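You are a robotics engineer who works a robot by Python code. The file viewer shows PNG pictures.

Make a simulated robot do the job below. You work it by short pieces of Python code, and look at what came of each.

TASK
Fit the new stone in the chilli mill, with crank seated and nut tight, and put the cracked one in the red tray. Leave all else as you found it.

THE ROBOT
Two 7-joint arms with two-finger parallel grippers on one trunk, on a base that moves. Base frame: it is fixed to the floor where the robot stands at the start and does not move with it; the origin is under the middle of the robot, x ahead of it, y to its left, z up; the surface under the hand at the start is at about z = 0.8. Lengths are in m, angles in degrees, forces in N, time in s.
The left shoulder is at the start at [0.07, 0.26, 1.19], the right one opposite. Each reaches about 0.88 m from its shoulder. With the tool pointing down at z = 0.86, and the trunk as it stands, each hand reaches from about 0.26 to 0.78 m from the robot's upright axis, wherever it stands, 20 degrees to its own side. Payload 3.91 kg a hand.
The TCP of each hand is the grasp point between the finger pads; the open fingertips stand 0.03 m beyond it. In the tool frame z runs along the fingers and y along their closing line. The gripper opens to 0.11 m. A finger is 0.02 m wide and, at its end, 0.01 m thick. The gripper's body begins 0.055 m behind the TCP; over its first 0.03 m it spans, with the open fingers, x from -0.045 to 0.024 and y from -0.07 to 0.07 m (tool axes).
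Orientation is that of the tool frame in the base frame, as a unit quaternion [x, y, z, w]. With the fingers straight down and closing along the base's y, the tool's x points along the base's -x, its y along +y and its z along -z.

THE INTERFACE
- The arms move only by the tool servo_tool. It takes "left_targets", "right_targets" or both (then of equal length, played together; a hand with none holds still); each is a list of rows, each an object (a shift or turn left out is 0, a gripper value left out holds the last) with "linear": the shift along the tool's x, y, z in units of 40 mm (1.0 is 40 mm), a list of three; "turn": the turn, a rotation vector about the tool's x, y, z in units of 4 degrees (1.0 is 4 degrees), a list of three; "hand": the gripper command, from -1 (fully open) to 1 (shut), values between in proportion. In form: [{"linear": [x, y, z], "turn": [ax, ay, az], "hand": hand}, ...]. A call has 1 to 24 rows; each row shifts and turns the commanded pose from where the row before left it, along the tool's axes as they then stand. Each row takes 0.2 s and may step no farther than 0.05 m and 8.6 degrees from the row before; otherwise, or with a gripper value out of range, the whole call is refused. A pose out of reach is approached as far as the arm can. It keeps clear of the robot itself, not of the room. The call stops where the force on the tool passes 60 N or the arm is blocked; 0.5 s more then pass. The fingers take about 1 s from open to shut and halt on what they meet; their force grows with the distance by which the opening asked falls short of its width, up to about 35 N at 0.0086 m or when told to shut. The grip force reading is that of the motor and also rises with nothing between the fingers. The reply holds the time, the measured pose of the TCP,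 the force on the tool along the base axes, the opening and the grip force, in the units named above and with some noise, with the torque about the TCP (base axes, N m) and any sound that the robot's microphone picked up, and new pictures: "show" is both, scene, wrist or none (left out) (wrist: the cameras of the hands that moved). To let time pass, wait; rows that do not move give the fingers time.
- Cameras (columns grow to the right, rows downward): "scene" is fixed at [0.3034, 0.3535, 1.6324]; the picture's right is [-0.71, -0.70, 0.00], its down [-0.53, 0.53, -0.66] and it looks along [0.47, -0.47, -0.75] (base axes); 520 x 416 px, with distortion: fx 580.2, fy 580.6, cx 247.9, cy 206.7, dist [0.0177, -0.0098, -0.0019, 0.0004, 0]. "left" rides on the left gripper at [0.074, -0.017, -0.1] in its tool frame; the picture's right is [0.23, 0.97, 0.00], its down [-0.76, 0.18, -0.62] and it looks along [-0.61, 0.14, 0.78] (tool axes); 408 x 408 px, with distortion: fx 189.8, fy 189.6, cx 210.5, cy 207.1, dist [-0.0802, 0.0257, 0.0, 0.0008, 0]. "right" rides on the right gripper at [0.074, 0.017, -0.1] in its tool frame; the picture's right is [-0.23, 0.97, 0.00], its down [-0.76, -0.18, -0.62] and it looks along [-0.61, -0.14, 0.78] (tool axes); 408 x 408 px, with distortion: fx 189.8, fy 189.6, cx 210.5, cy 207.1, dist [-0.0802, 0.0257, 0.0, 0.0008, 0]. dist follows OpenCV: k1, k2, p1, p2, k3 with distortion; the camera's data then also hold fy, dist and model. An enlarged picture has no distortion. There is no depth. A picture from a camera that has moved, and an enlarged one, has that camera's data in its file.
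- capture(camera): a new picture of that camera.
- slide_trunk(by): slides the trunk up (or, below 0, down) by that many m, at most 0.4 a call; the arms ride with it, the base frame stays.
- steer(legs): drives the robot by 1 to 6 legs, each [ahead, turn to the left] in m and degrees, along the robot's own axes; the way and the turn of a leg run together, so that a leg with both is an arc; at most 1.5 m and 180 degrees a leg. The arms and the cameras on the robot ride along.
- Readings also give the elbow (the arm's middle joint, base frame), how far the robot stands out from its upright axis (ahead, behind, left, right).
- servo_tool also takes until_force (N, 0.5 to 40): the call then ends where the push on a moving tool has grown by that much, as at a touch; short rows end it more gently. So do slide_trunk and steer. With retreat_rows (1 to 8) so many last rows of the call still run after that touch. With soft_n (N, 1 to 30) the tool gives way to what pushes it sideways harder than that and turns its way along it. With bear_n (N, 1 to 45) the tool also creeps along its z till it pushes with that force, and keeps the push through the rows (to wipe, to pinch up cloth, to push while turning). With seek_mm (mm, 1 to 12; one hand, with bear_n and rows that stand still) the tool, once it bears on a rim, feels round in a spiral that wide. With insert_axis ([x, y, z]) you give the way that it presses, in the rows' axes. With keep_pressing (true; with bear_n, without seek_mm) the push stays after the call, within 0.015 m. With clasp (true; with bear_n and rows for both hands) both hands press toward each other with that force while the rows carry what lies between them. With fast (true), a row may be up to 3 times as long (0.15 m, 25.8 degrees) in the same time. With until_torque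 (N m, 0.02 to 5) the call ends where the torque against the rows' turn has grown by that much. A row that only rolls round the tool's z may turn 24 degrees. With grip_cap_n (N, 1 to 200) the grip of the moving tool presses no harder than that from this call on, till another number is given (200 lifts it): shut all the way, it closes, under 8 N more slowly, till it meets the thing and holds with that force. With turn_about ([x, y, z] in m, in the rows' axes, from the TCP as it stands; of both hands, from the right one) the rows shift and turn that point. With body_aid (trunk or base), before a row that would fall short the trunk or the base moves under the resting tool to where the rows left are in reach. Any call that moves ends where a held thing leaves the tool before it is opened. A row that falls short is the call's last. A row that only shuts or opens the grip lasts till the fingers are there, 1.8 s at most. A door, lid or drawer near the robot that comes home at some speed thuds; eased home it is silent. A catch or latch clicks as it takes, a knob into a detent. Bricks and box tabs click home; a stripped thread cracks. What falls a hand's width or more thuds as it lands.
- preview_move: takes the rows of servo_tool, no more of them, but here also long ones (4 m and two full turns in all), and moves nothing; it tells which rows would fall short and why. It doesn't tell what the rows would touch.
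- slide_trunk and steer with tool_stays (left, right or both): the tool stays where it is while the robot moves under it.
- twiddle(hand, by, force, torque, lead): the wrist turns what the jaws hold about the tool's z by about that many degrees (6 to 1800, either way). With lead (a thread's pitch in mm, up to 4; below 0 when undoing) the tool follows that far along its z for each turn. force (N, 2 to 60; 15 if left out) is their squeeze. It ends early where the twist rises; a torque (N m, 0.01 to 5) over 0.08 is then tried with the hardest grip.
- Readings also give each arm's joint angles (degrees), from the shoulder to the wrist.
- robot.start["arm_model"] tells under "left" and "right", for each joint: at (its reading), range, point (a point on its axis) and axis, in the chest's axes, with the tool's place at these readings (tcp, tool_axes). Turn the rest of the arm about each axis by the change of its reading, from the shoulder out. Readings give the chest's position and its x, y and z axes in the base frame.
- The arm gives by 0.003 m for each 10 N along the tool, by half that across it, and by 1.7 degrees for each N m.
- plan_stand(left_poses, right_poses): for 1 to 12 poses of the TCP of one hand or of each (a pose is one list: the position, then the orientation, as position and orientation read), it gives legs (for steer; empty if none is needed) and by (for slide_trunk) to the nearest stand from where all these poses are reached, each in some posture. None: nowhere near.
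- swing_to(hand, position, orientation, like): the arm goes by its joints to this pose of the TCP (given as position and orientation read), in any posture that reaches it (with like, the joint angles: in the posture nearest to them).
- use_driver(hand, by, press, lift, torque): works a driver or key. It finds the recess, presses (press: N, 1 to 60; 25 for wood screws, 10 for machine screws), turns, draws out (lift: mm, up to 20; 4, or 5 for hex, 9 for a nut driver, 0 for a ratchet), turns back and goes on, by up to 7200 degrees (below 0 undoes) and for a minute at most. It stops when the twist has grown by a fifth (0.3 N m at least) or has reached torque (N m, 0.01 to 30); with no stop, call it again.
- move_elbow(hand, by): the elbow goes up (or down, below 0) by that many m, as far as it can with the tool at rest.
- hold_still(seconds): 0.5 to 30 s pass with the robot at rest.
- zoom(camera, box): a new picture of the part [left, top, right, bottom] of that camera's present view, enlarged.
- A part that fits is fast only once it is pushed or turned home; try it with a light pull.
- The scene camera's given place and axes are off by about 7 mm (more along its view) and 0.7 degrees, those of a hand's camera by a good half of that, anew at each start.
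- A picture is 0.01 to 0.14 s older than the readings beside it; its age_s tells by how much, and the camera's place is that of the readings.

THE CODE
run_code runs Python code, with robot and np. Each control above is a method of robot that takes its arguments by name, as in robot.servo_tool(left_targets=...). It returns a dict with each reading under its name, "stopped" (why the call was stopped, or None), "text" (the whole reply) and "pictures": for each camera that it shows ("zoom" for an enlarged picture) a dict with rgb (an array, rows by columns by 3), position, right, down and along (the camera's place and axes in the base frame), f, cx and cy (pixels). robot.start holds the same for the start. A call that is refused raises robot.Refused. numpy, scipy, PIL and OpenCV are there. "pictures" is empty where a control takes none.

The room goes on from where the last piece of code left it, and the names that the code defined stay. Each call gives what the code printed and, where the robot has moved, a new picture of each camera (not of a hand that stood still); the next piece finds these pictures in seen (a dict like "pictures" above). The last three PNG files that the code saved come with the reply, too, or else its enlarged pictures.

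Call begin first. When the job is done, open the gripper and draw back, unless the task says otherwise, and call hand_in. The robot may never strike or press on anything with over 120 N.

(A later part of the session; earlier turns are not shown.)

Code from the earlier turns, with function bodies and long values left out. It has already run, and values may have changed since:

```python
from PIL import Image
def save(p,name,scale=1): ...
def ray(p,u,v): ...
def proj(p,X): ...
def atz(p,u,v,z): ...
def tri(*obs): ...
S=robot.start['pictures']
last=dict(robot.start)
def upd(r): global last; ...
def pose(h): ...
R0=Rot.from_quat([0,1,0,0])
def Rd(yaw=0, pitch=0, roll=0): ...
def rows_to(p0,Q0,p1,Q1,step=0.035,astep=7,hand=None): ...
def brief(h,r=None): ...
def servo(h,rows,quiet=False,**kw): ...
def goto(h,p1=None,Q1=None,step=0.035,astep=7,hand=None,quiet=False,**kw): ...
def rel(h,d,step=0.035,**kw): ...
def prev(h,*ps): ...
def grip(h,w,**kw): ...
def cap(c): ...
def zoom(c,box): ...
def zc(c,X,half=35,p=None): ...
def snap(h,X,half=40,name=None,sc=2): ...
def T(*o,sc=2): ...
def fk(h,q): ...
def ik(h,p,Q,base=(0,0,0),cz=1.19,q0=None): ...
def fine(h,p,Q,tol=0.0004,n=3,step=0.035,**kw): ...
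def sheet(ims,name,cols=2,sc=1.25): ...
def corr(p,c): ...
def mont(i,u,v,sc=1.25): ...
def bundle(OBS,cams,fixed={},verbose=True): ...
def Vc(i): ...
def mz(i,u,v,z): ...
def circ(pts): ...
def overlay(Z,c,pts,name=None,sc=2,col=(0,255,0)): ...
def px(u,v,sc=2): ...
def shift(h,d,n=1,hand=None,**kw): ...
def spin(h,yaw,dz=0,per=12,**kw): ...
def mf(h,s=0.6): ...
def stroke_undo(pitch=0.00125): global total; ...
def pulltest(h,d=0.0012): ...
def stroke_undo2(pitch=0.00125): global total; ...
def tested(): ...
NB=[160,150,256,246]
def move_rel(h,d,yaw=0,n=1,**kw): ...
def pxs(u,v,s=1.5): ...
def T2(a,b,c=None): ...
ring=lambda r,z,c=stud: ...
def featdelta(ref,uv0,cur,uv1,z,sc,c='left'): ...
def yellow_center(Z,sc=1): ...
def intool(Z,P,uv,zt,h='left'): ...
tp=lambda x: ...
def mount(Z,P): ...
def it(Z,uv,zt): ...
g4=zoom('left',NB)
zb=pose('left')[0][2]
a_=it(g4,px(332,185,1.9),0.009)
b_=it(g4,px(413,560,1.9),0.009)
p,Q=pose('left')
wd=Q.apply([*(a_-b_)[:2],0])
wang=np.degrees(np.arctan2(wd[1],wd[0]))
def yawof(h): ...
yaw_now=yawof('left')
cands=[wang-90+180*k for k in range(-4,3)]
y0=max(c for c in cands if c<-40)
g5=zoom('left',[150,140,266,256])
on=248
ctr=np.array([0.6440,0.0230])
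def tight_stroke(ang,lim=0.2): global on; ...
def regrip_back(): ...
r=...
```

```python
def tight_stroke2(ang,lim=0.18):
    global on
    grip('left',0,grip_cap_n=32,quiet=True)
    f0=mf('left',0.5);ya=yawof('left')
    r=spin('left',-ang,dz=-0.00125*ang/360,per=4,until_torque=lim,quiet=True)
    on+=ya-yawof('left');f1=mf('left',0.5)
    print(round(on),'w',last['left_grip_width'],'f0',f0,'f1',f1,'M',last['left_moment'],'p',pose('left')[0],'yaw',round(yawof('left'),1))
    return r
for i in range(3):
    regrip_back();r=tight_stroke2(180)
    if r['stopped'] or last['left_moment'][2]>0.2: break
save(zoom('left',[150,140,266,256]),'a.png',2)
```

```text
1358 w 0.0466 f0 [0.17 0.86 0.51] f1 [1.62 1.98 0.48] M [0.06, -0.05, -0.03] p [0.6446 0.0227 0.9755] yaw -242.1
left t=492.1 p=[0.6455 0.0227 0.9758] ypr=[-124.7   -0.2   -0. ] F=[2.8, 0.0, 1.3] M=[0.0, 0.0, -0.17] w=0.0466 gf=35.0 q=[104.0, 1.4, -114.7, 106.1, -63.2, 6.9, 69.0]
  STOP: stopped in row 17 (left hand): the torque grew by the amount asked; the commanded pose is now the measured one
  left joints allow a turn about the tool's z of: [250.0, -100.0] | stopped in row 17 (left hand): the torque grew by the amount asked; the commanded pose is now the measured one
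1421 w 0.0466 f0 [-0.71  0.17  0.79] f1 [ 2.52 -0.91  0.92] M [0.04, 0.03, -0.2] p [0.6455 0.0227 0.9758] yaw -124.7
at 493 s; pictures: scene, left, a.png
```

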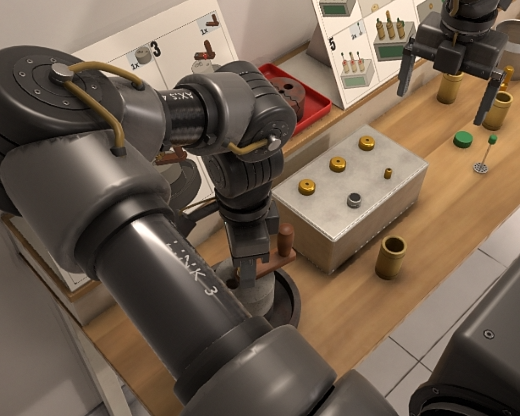

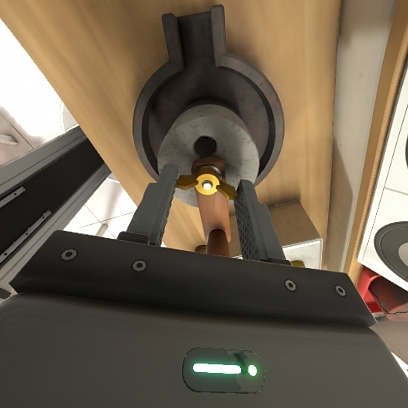

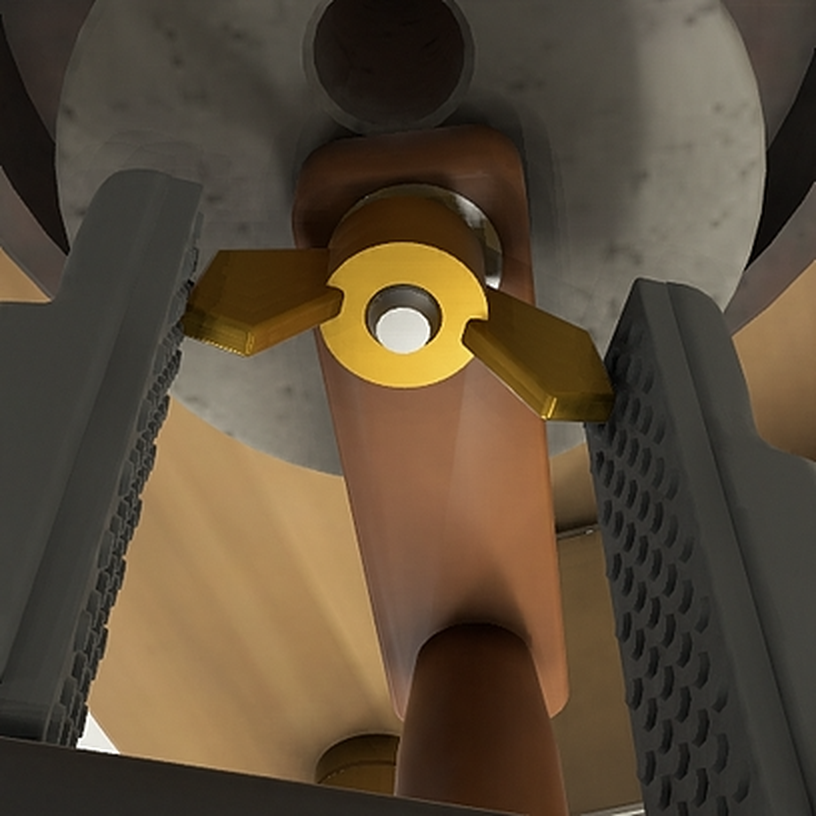

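```python
def mz_(n=3):
    ms=[]
    for i in range(n): r=upd(robot.hold_still(seconds=0.5));ms.append(r['left_moment'][2])
    return np.mean(ms)
for i in range(14):
    r=spin('left',-3,per=1.5,quiet=True);m=mz_(2)
    print(round(yawof('left'),1),round(m,3),last['left_mean force'],last['left_grip_width'],[l for l in r['text'].split('\n') if not l.startswith(('t:','left_','right_','trunk','robot x','stands','chest','left joints'))])
    if m>0.40 or r['stopped']: break
save(zoom('left',[150,140,266,256]),'a.png',2)
```

```text
-127.4 0.21 [1.38, -1.69, 0.74] 0.0466 []
-130.2 0.22 [2.85, -0.48, -0.18] 0.0466 []
-133.3 0.28 [2.99, 0.31, 0.56] 0.0466 []
-136.2 0.285 [1.3, 2.51, 0.13] 0.0466 []
-138.9 0.29 [2.83, 0.94, 0.11] 0.0466 []
-142.2 0.37 [0.98, -1.57, -0.08] 0.0466 []
-145.2 0.34 [2.22, -1.2, 0.81] 0.0464 []
-148.1 0.335 [1.79, -1.83, 0.72] 0.0462 []
-151.5 0.235 [1.56, -2.05, 0.02] 0.046 []
-154.3 0.13 [1.21, -1.93, -0.02] 0.0457 []
-157.6 0.025 [2.54, -4.32, -0.37] 0.0452 []
-161.0 -0.05 [1.93, -4.62, 0.12] 0.0447 []
-164.1 -0.245 [3.06, -3.16, -0.15] 0.0441 []
-166.7 -0.01 [0.31, 1.56, 0.48] 0.0166 []
at 517 s; pictures: scene, left, a.png
```

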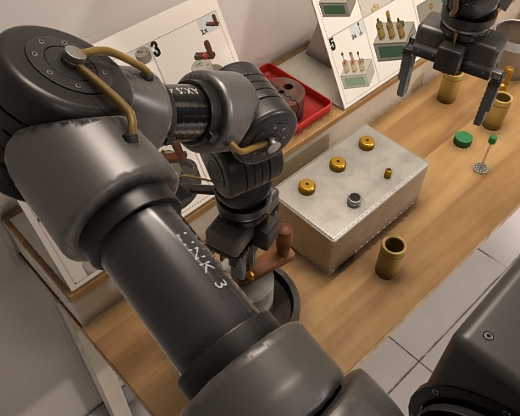

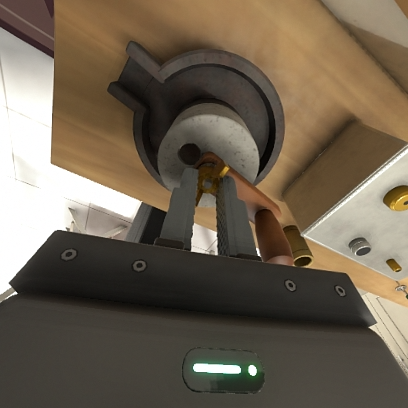

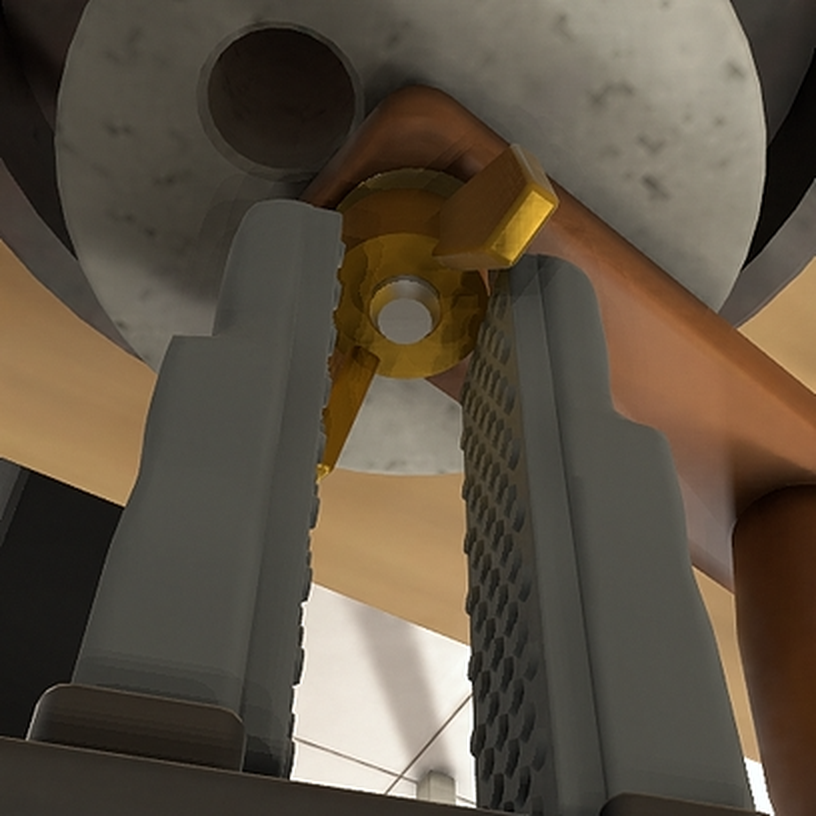

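```python
grip('left',0.058,quiet=True);mf('left',0.5)
g6=zoom('left',[150,130,266,246]);G6=pose('left');save(g6,'a.png',2);brief('left')
```

```text
left t=518.3 p=[0.646  0.0235 0.9755] ypr=[-166.7   -0.3   -0.2] F=[0.0, -0.4, 0.6] M=[0.01, -0.01, -0.03] w=0.0577 gf=0.0 q=[106.7, 0.2, -118.4, 106.7, -58.8, 8.2, 28.3]
at 518 s; pictures: scene, left, a.png
```

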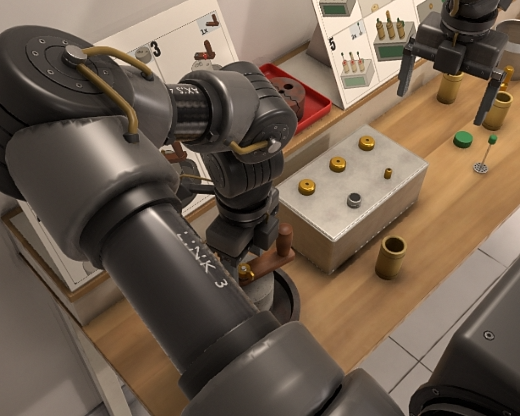

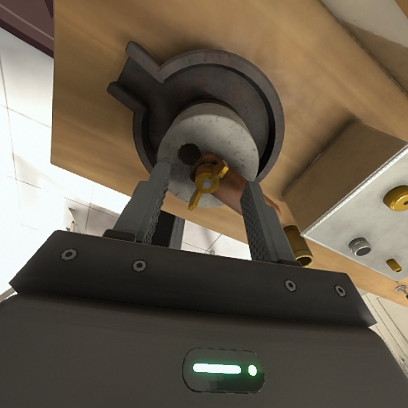

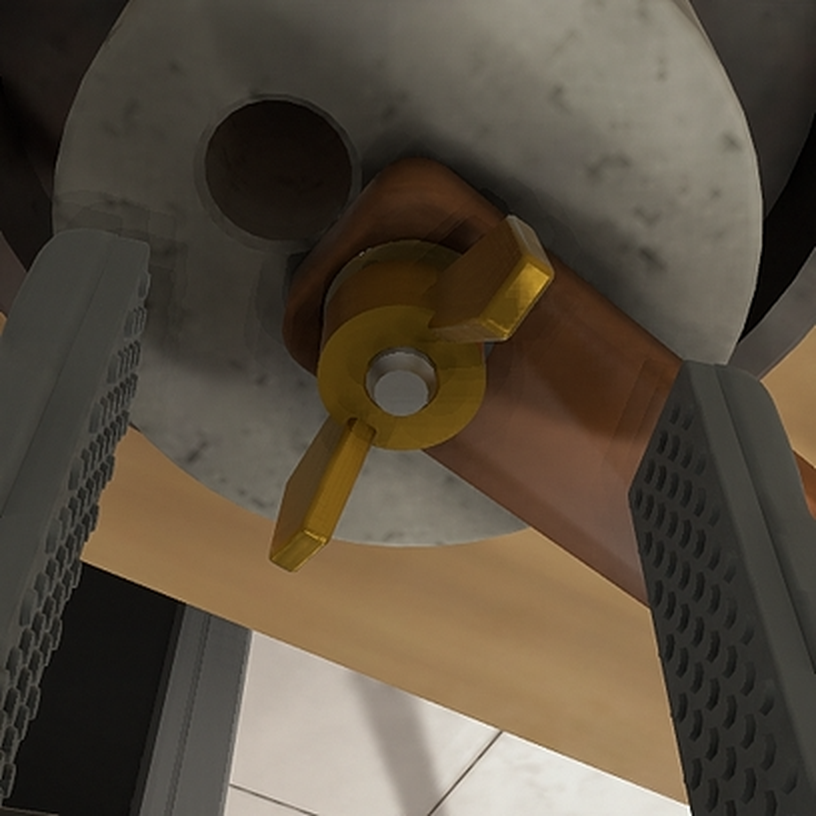

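```python
def wingdir(Z,a,b,sc,P):
    zt_=P[0][2]-0.959
    a_=it(Z,px(*a,sc),zt_);b_=it(Z,px(*b,sc),zt_);wd=P[1].apply([*(a_-b_)[:2],0])
    return np.degrees(np.arctan2(wd[1],wd[0])),np.degrees(np.arctan2((a_-b_)[1],(a_-b_)[0])),(a_+b_)/2
wa,wt,wc=wingdir(g6,(520,298),(300,550),2,G6);print(wa,wt,wc)
print('stud',it(g6,px(401,393),G6[0][2]-0.950))
spin('left',-(wt+15),per=12,quiet=True)
p=pose('left')[0]
shift('left',[0.6445-p[0],0.0230-p[1],0],quiet=True)
shift('left',[0,0,0.9700-p[2]],n=3,until_force=3)
grip('left',0,grip_cap_n=200);print(mf('left',0.5))
g7=zoom('left',[150,130,266,246]);save(g7,'a.png',2)
```

```text
-9.703290704745779 23.02883218749411 [ 0.6963 -0.155  16.5   ]
stud [ 0.0054 -0.2595 25.5   ]
left t=521.1 p=[0.6456 0.0229 0.9691] ypr=[155.3  -0.2  -0.3] F=[-0.1, -0.4, -0.7] M=[-0.01, 0.03, 0.02] w=0.0577 gf=0.0 q=[108.3, -1.3, -122.4, 106.6, -54.1, 8.6, -8.6]
  left joints allow a turn about the tool's z of: [170.0, -180.0]
left t=522.1 p=[0.6455 0.0238 0.9687] ypr=[155.3  -0.2  -0.3] F=[1.2, 1.2, 0.2] M=[-0.01, 0.01, -0.02] w=0.0169 gf=34.9 q=[108.3, -1.3, -122.4, 106.7, -54.1, 8.6, -8.6]
  left joints allow a turn about the tool's z of: [170.0, -180.0]
[0.81 0.57 0.77]
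at 523 s; pictures: scene, left, a.png
```

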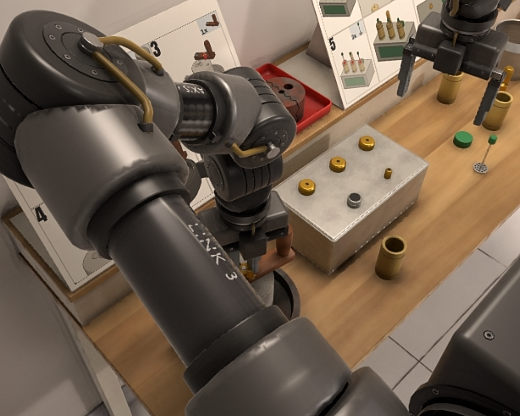

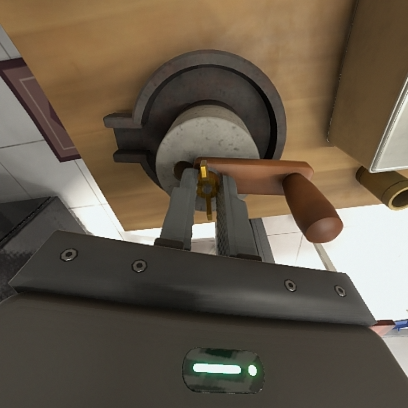

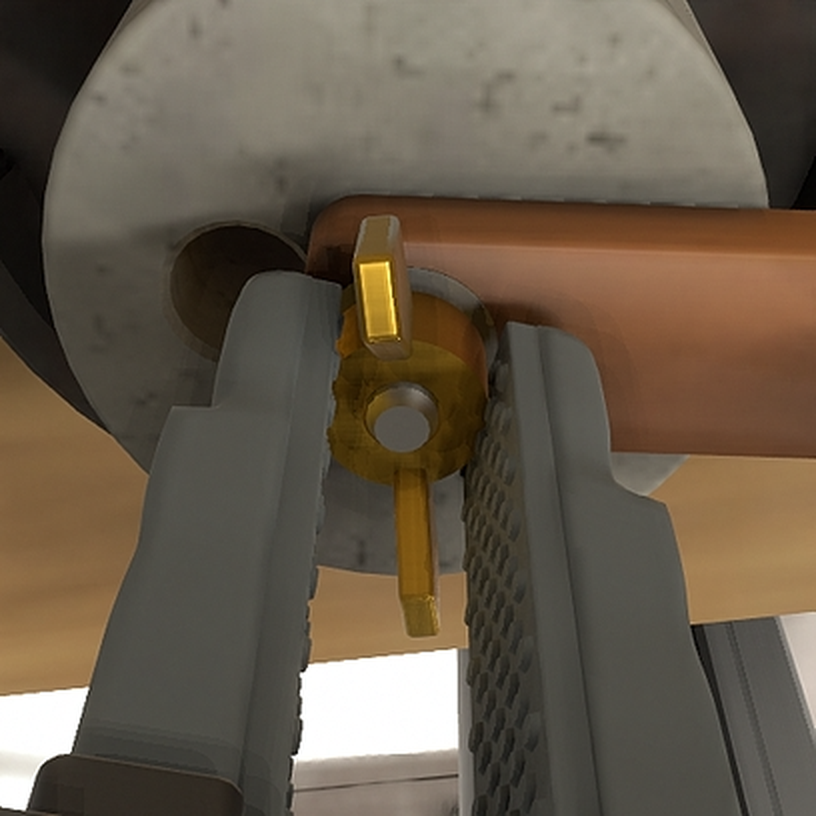

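```python
def extra(r): return [l for l in r['text'].split('\n') if not l.startswith(('t:','left_','right_','trunk','robot x','stands','chest','left joints','right joints'))]
ims=[]
for i in range(22):
    r=spin('left',-4,per=2,quiet=True);m=mz_(2)
    print(round(yawof('left'),1),round(m,3),last['left_mean force'],last['left_grip_width'],extra(r))
    if i%6==5: ims.append(zoom('left',[150,130,266,246]))
    if m>0.43 or r['stopped'] or last['left_grip_width']>0.0205 or extra(r): break
g8=zoom('left',[150,130,266,246]);G8=pose('left');sheet(ims[-3:]+[g8],'a.png')
```

```text
-208.7 0.025 [1.41, 2.1, 0.82] 0.0166 []
-212.9 0.02 [-0.33, 4.03, 0.96] 0.0166 []
-216.5 0.015 [0.17, 3.95, 1.31] 0.0166 []
-220.6 0.03 [1.1, 3.74, 1.31] 0.0166 []
-224.8 0.035 [1.11, 3.95, 1.3] 0.0166 []
-228.5 0.085 [1.83, 2.7, 1.25] 0.0166 []
-232.2 0.1 [0.75, 3.76, 1.27] 0.0166 []
-236.5 0.145 [-0.26, 0.74, 0.85] 0.0166 []
-240.4 0.21 [-0.46, 0.23, 0.5] 0.0166 []
-244.2 0.235 [-0.97, 3.47, 0.41] 0.0166 []
-248.1 0.23 [-1.44, 0.05, -3.77] 0.0165 []
-251.9 0.295 [0.17, 2.0, 0.25] 0.0165 []
-256.4 0.26 [-2.1, 2.51, -0.16] 0.0165 []
-260.0 0.335 [-2.73, 1.51, -2.39] 0.017 []
-263.7 0.415 [-2.65, 2.1, -0.32] 0.0176 []
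-267.0 0.865 [-2.29, 1.65, -2.44] 0.018 []
at 550 s; pictures: scene, left, a.png
```

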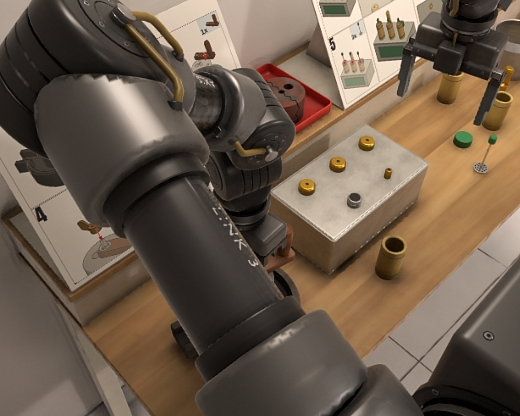

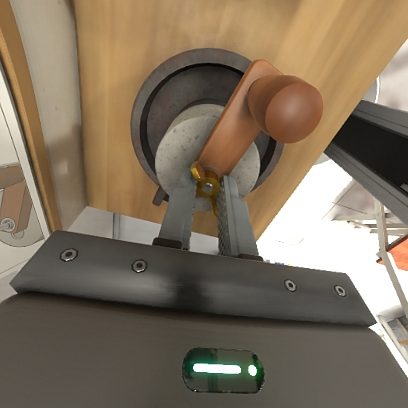

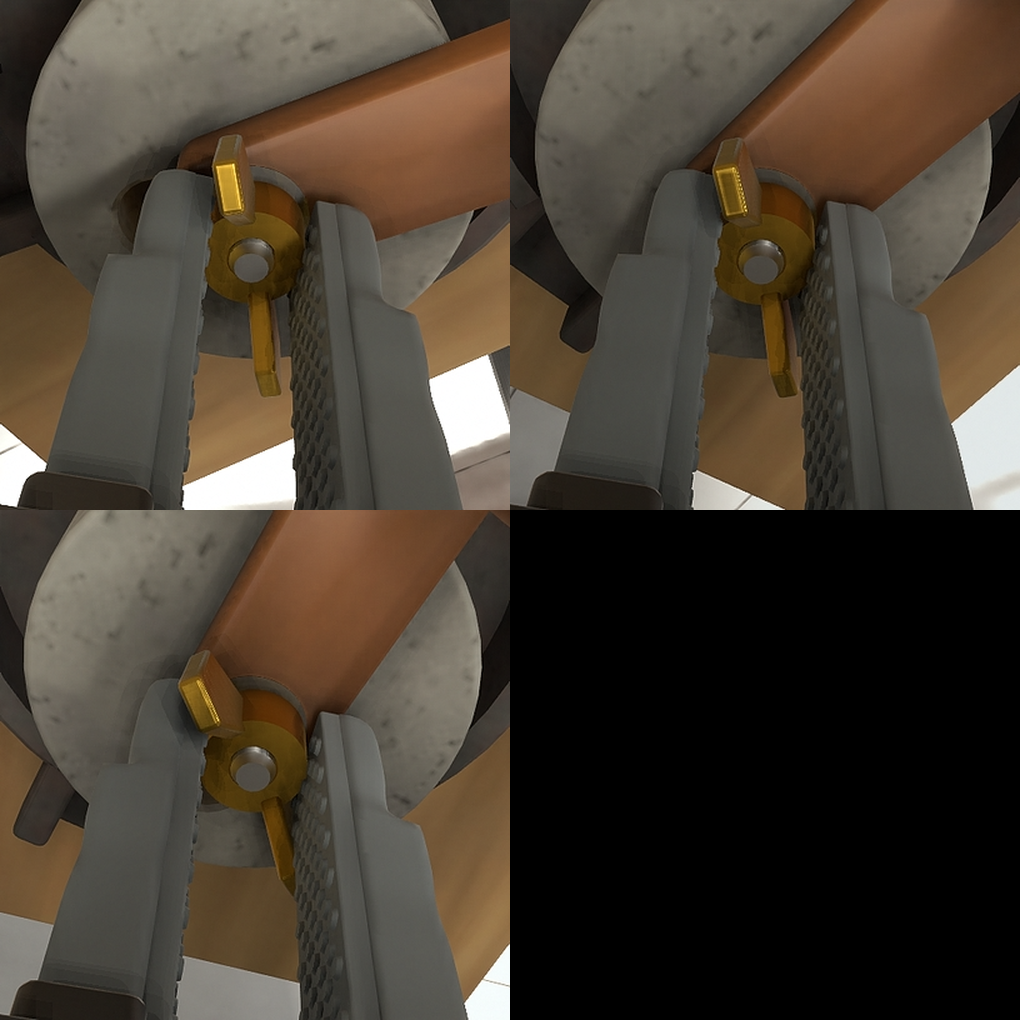

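```python
r=grip('left',0.05);print(extra(r),mf('left',0.5))
shift('left',[0,0,0.035],n=7,until_force=4,quiet=True)
shift('left',[0,0,0.045],n=2,quiet=True)
goto('left',[0.6443,0.022,1.05],Rd(-195),quiet=True)
goto('left',[0.6443,0.0225,1.0],Rd(-195),step=0.015,hand=1-2*0.06/0.11)
f1=snap('left',[0.6443,0.0220,0.9506],36,'a.png')
goto('left',[0.6443,0.022,1.07],Rd(-195),quiet=True)
goto('left',[0.63,0.10,1.09],Rd(-100),quiet=True)
goto('left',[0.56,0.29,1.12],Rd(-45),hand=-1)
save(zoom('scene',[210,220,305,310]),'b.png',1.5)
```

```text
left t=550.9 p=[0.6454 0.0224 0.9702] ypr=[91.5  0.5 -0.3] F=[0.9, -0.8, 0.5] M=[0.02, -0.02, -0.01] w=0.0498 gf=0.0 q=[112.9, -4.5, -128.9, 107.2, -45.8, 11.0, -70.0]
  left joints allow a turn about the tool's z of: [110.0, -250.0]
[] [0.09 0.1  0.12]
left t=558.7 p=[0.6441 0.0228 1.    ] ypr=[165.1  -0.    0.1] F=[0.2, 0.0, -0.4] M=[0.02, 0.0, 0.01] w=0.0599 gf=0.1 q=[112.4, -0.5, -120.9, 108.3, -54.0, 12.2, 2.0]
  left joints allow a turn about the tool's z of: [180.0, -170.0]
left t=565.5 p=[0.5622 0.2928 1.1228] ypr=[-45.2   0.4  -0.1] F=[0.2, -0.2, -0.4] M=[0.01, -0.03, 0.03] w=0.1098 gf=0.1 q=[131.6, 47.8, -115.6, 142.6, -72.1, 21.3, 137.4]
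  left joints allow a turn about the tool's z of: [310.0, -30.0]
at 565 s; pictures: scene, left, a.png, b.png
```

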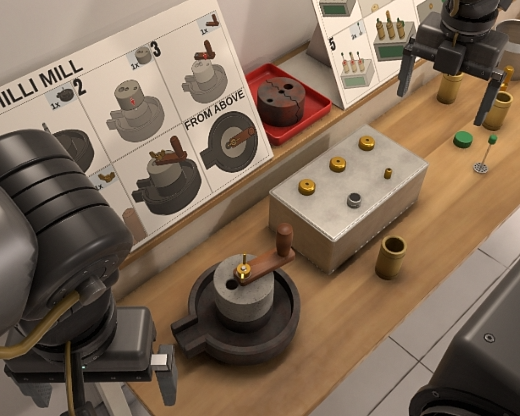

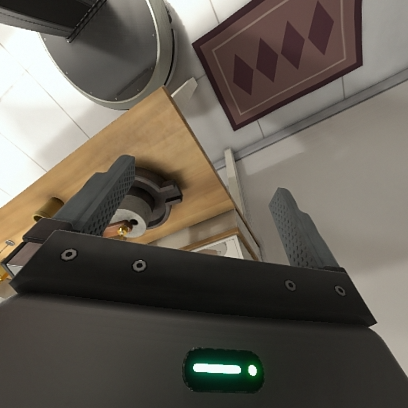

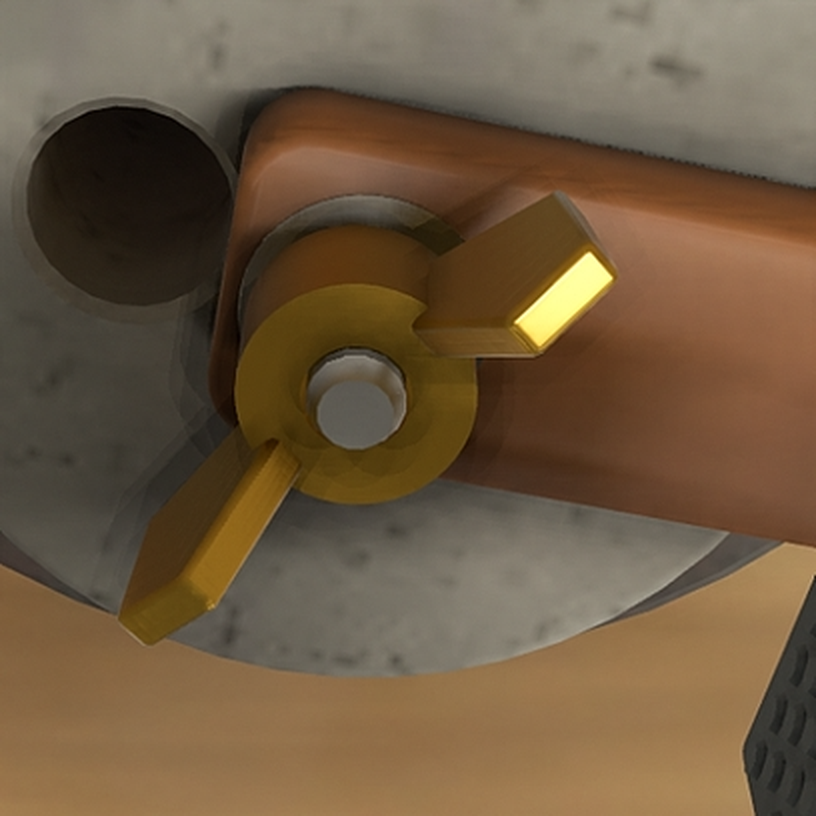

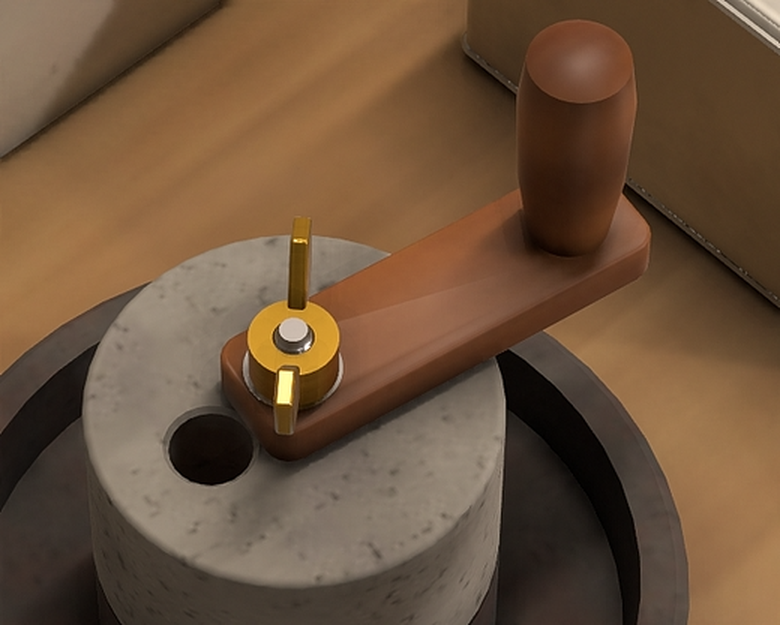

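```python
goto('right',[0.50,-0.40,1.12],Rd(60),hand=-1)
upd(robot.hold_still(seconds=2))
F=cap('scene')
Image.fromarray(np.hstack([F['rgb'],(F['rgb']//2+S['scene']['rgb']//2)])).resize((1560,624),Image.LANCZOS).save('a.png')
save(zoom('scene',[220,50,360,160]),'b.png',1.3)
save(zoom('scene',[160,210,320,380]),'c.png',1.5)
brief('left');brief('right')
```

```text
right t=567.3 p=[ 0.5301 -0.3782  1.1126] ypr=[73.3 -0.1 -0.1] F=[-0.3, 0.2, -0.6] M=[0.01, -0.02, 0.0] w=0.11 gf=0.0 q=[152.4, 54.3, -146.1, 143.8, -64.7, 18.5, 92.8]
  right hand out of reach, approached as far as the arm can: row 5 (row 5: joint 3, 4 at its end (1 is at the shoulder); short by 0.018 m and 7.0 degrees) | right joints allow a turn about the tool's z of: [70.0, -260.0]
left t=569.3 p=[0.5602 0.2922 1.1204] ypr=[-45.4   0.2   0.1] F=[-0.8, -0.7, 0.6] M=[0.03, 0.0, 0.01] w=0.1098 gf=0.1 q=[131.6, 47.7, -115.6, 142.7, -72.1, 21.4, 137.3]
right t=569.3 p=[ 0.5298 -0.3777  1.1129] ypr=[73.4 -0.2 -0. ] F=[0.0, -0.7, -0.4] M=[0.01, -0.01, 0.01] w=0.11 gf=0.0 q=[152.3, 54.3, -146.1, 143.9, -64.7, 18.5, 92.8]
at 569 s; pictures: scene, right, a.png, b.png, c.png
```

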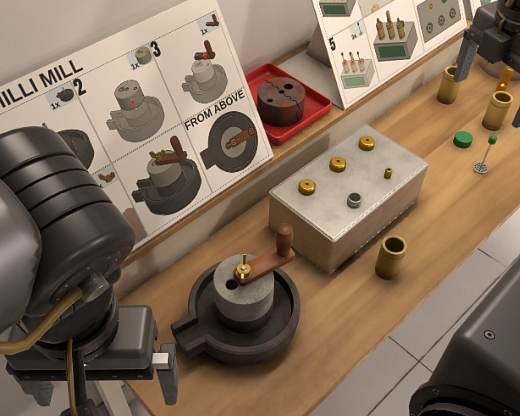

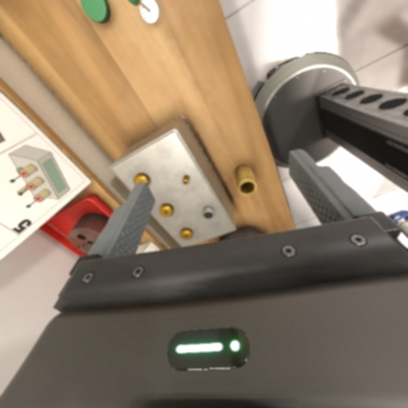

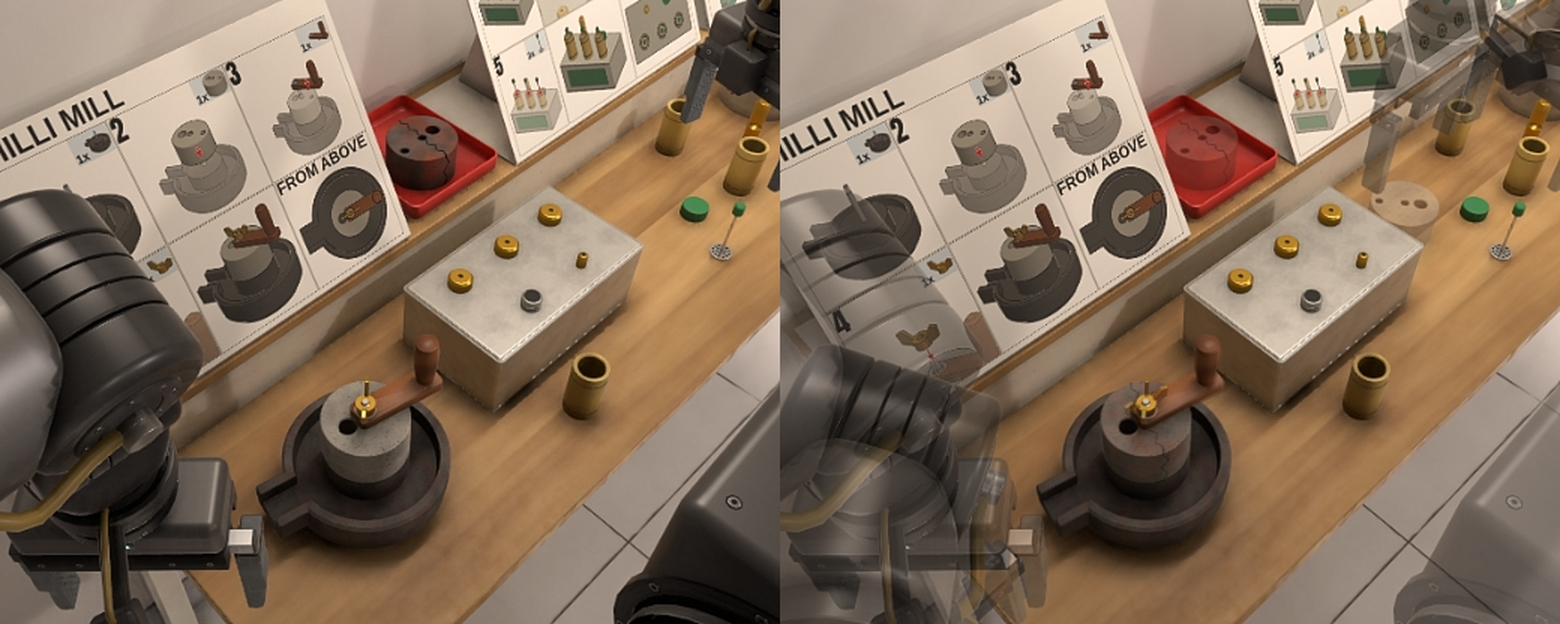

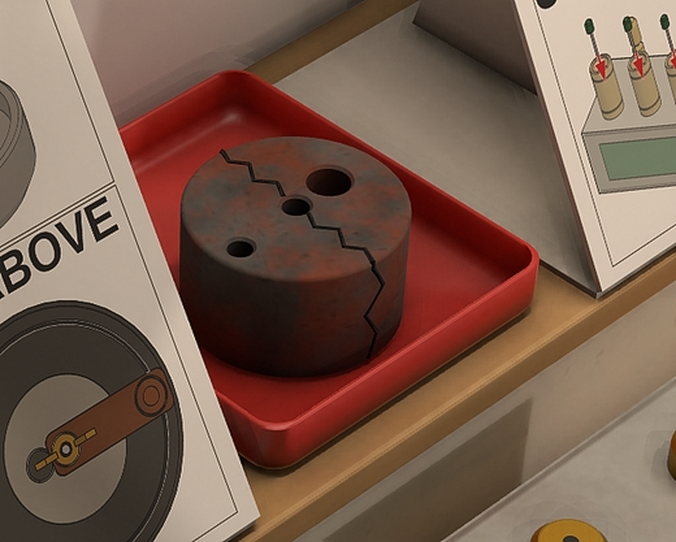

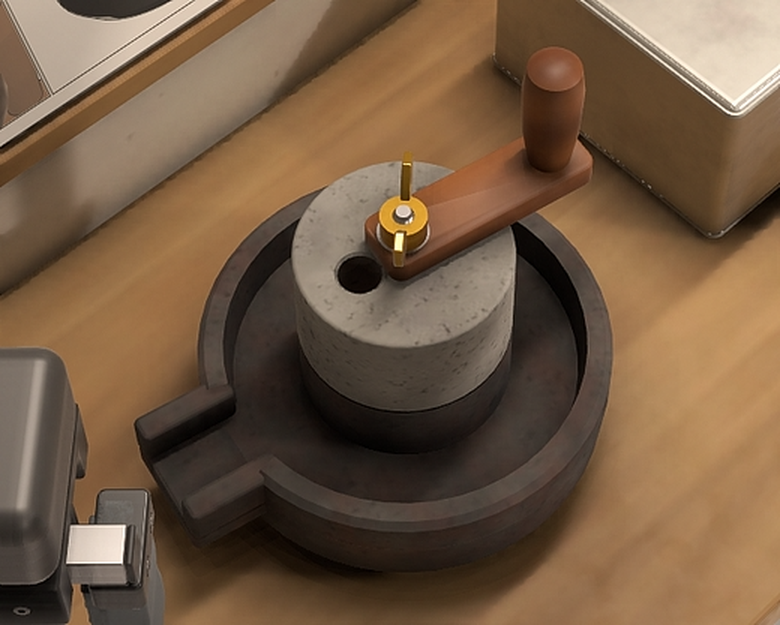

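Request:
hand_in()

```text
Handed in.
```

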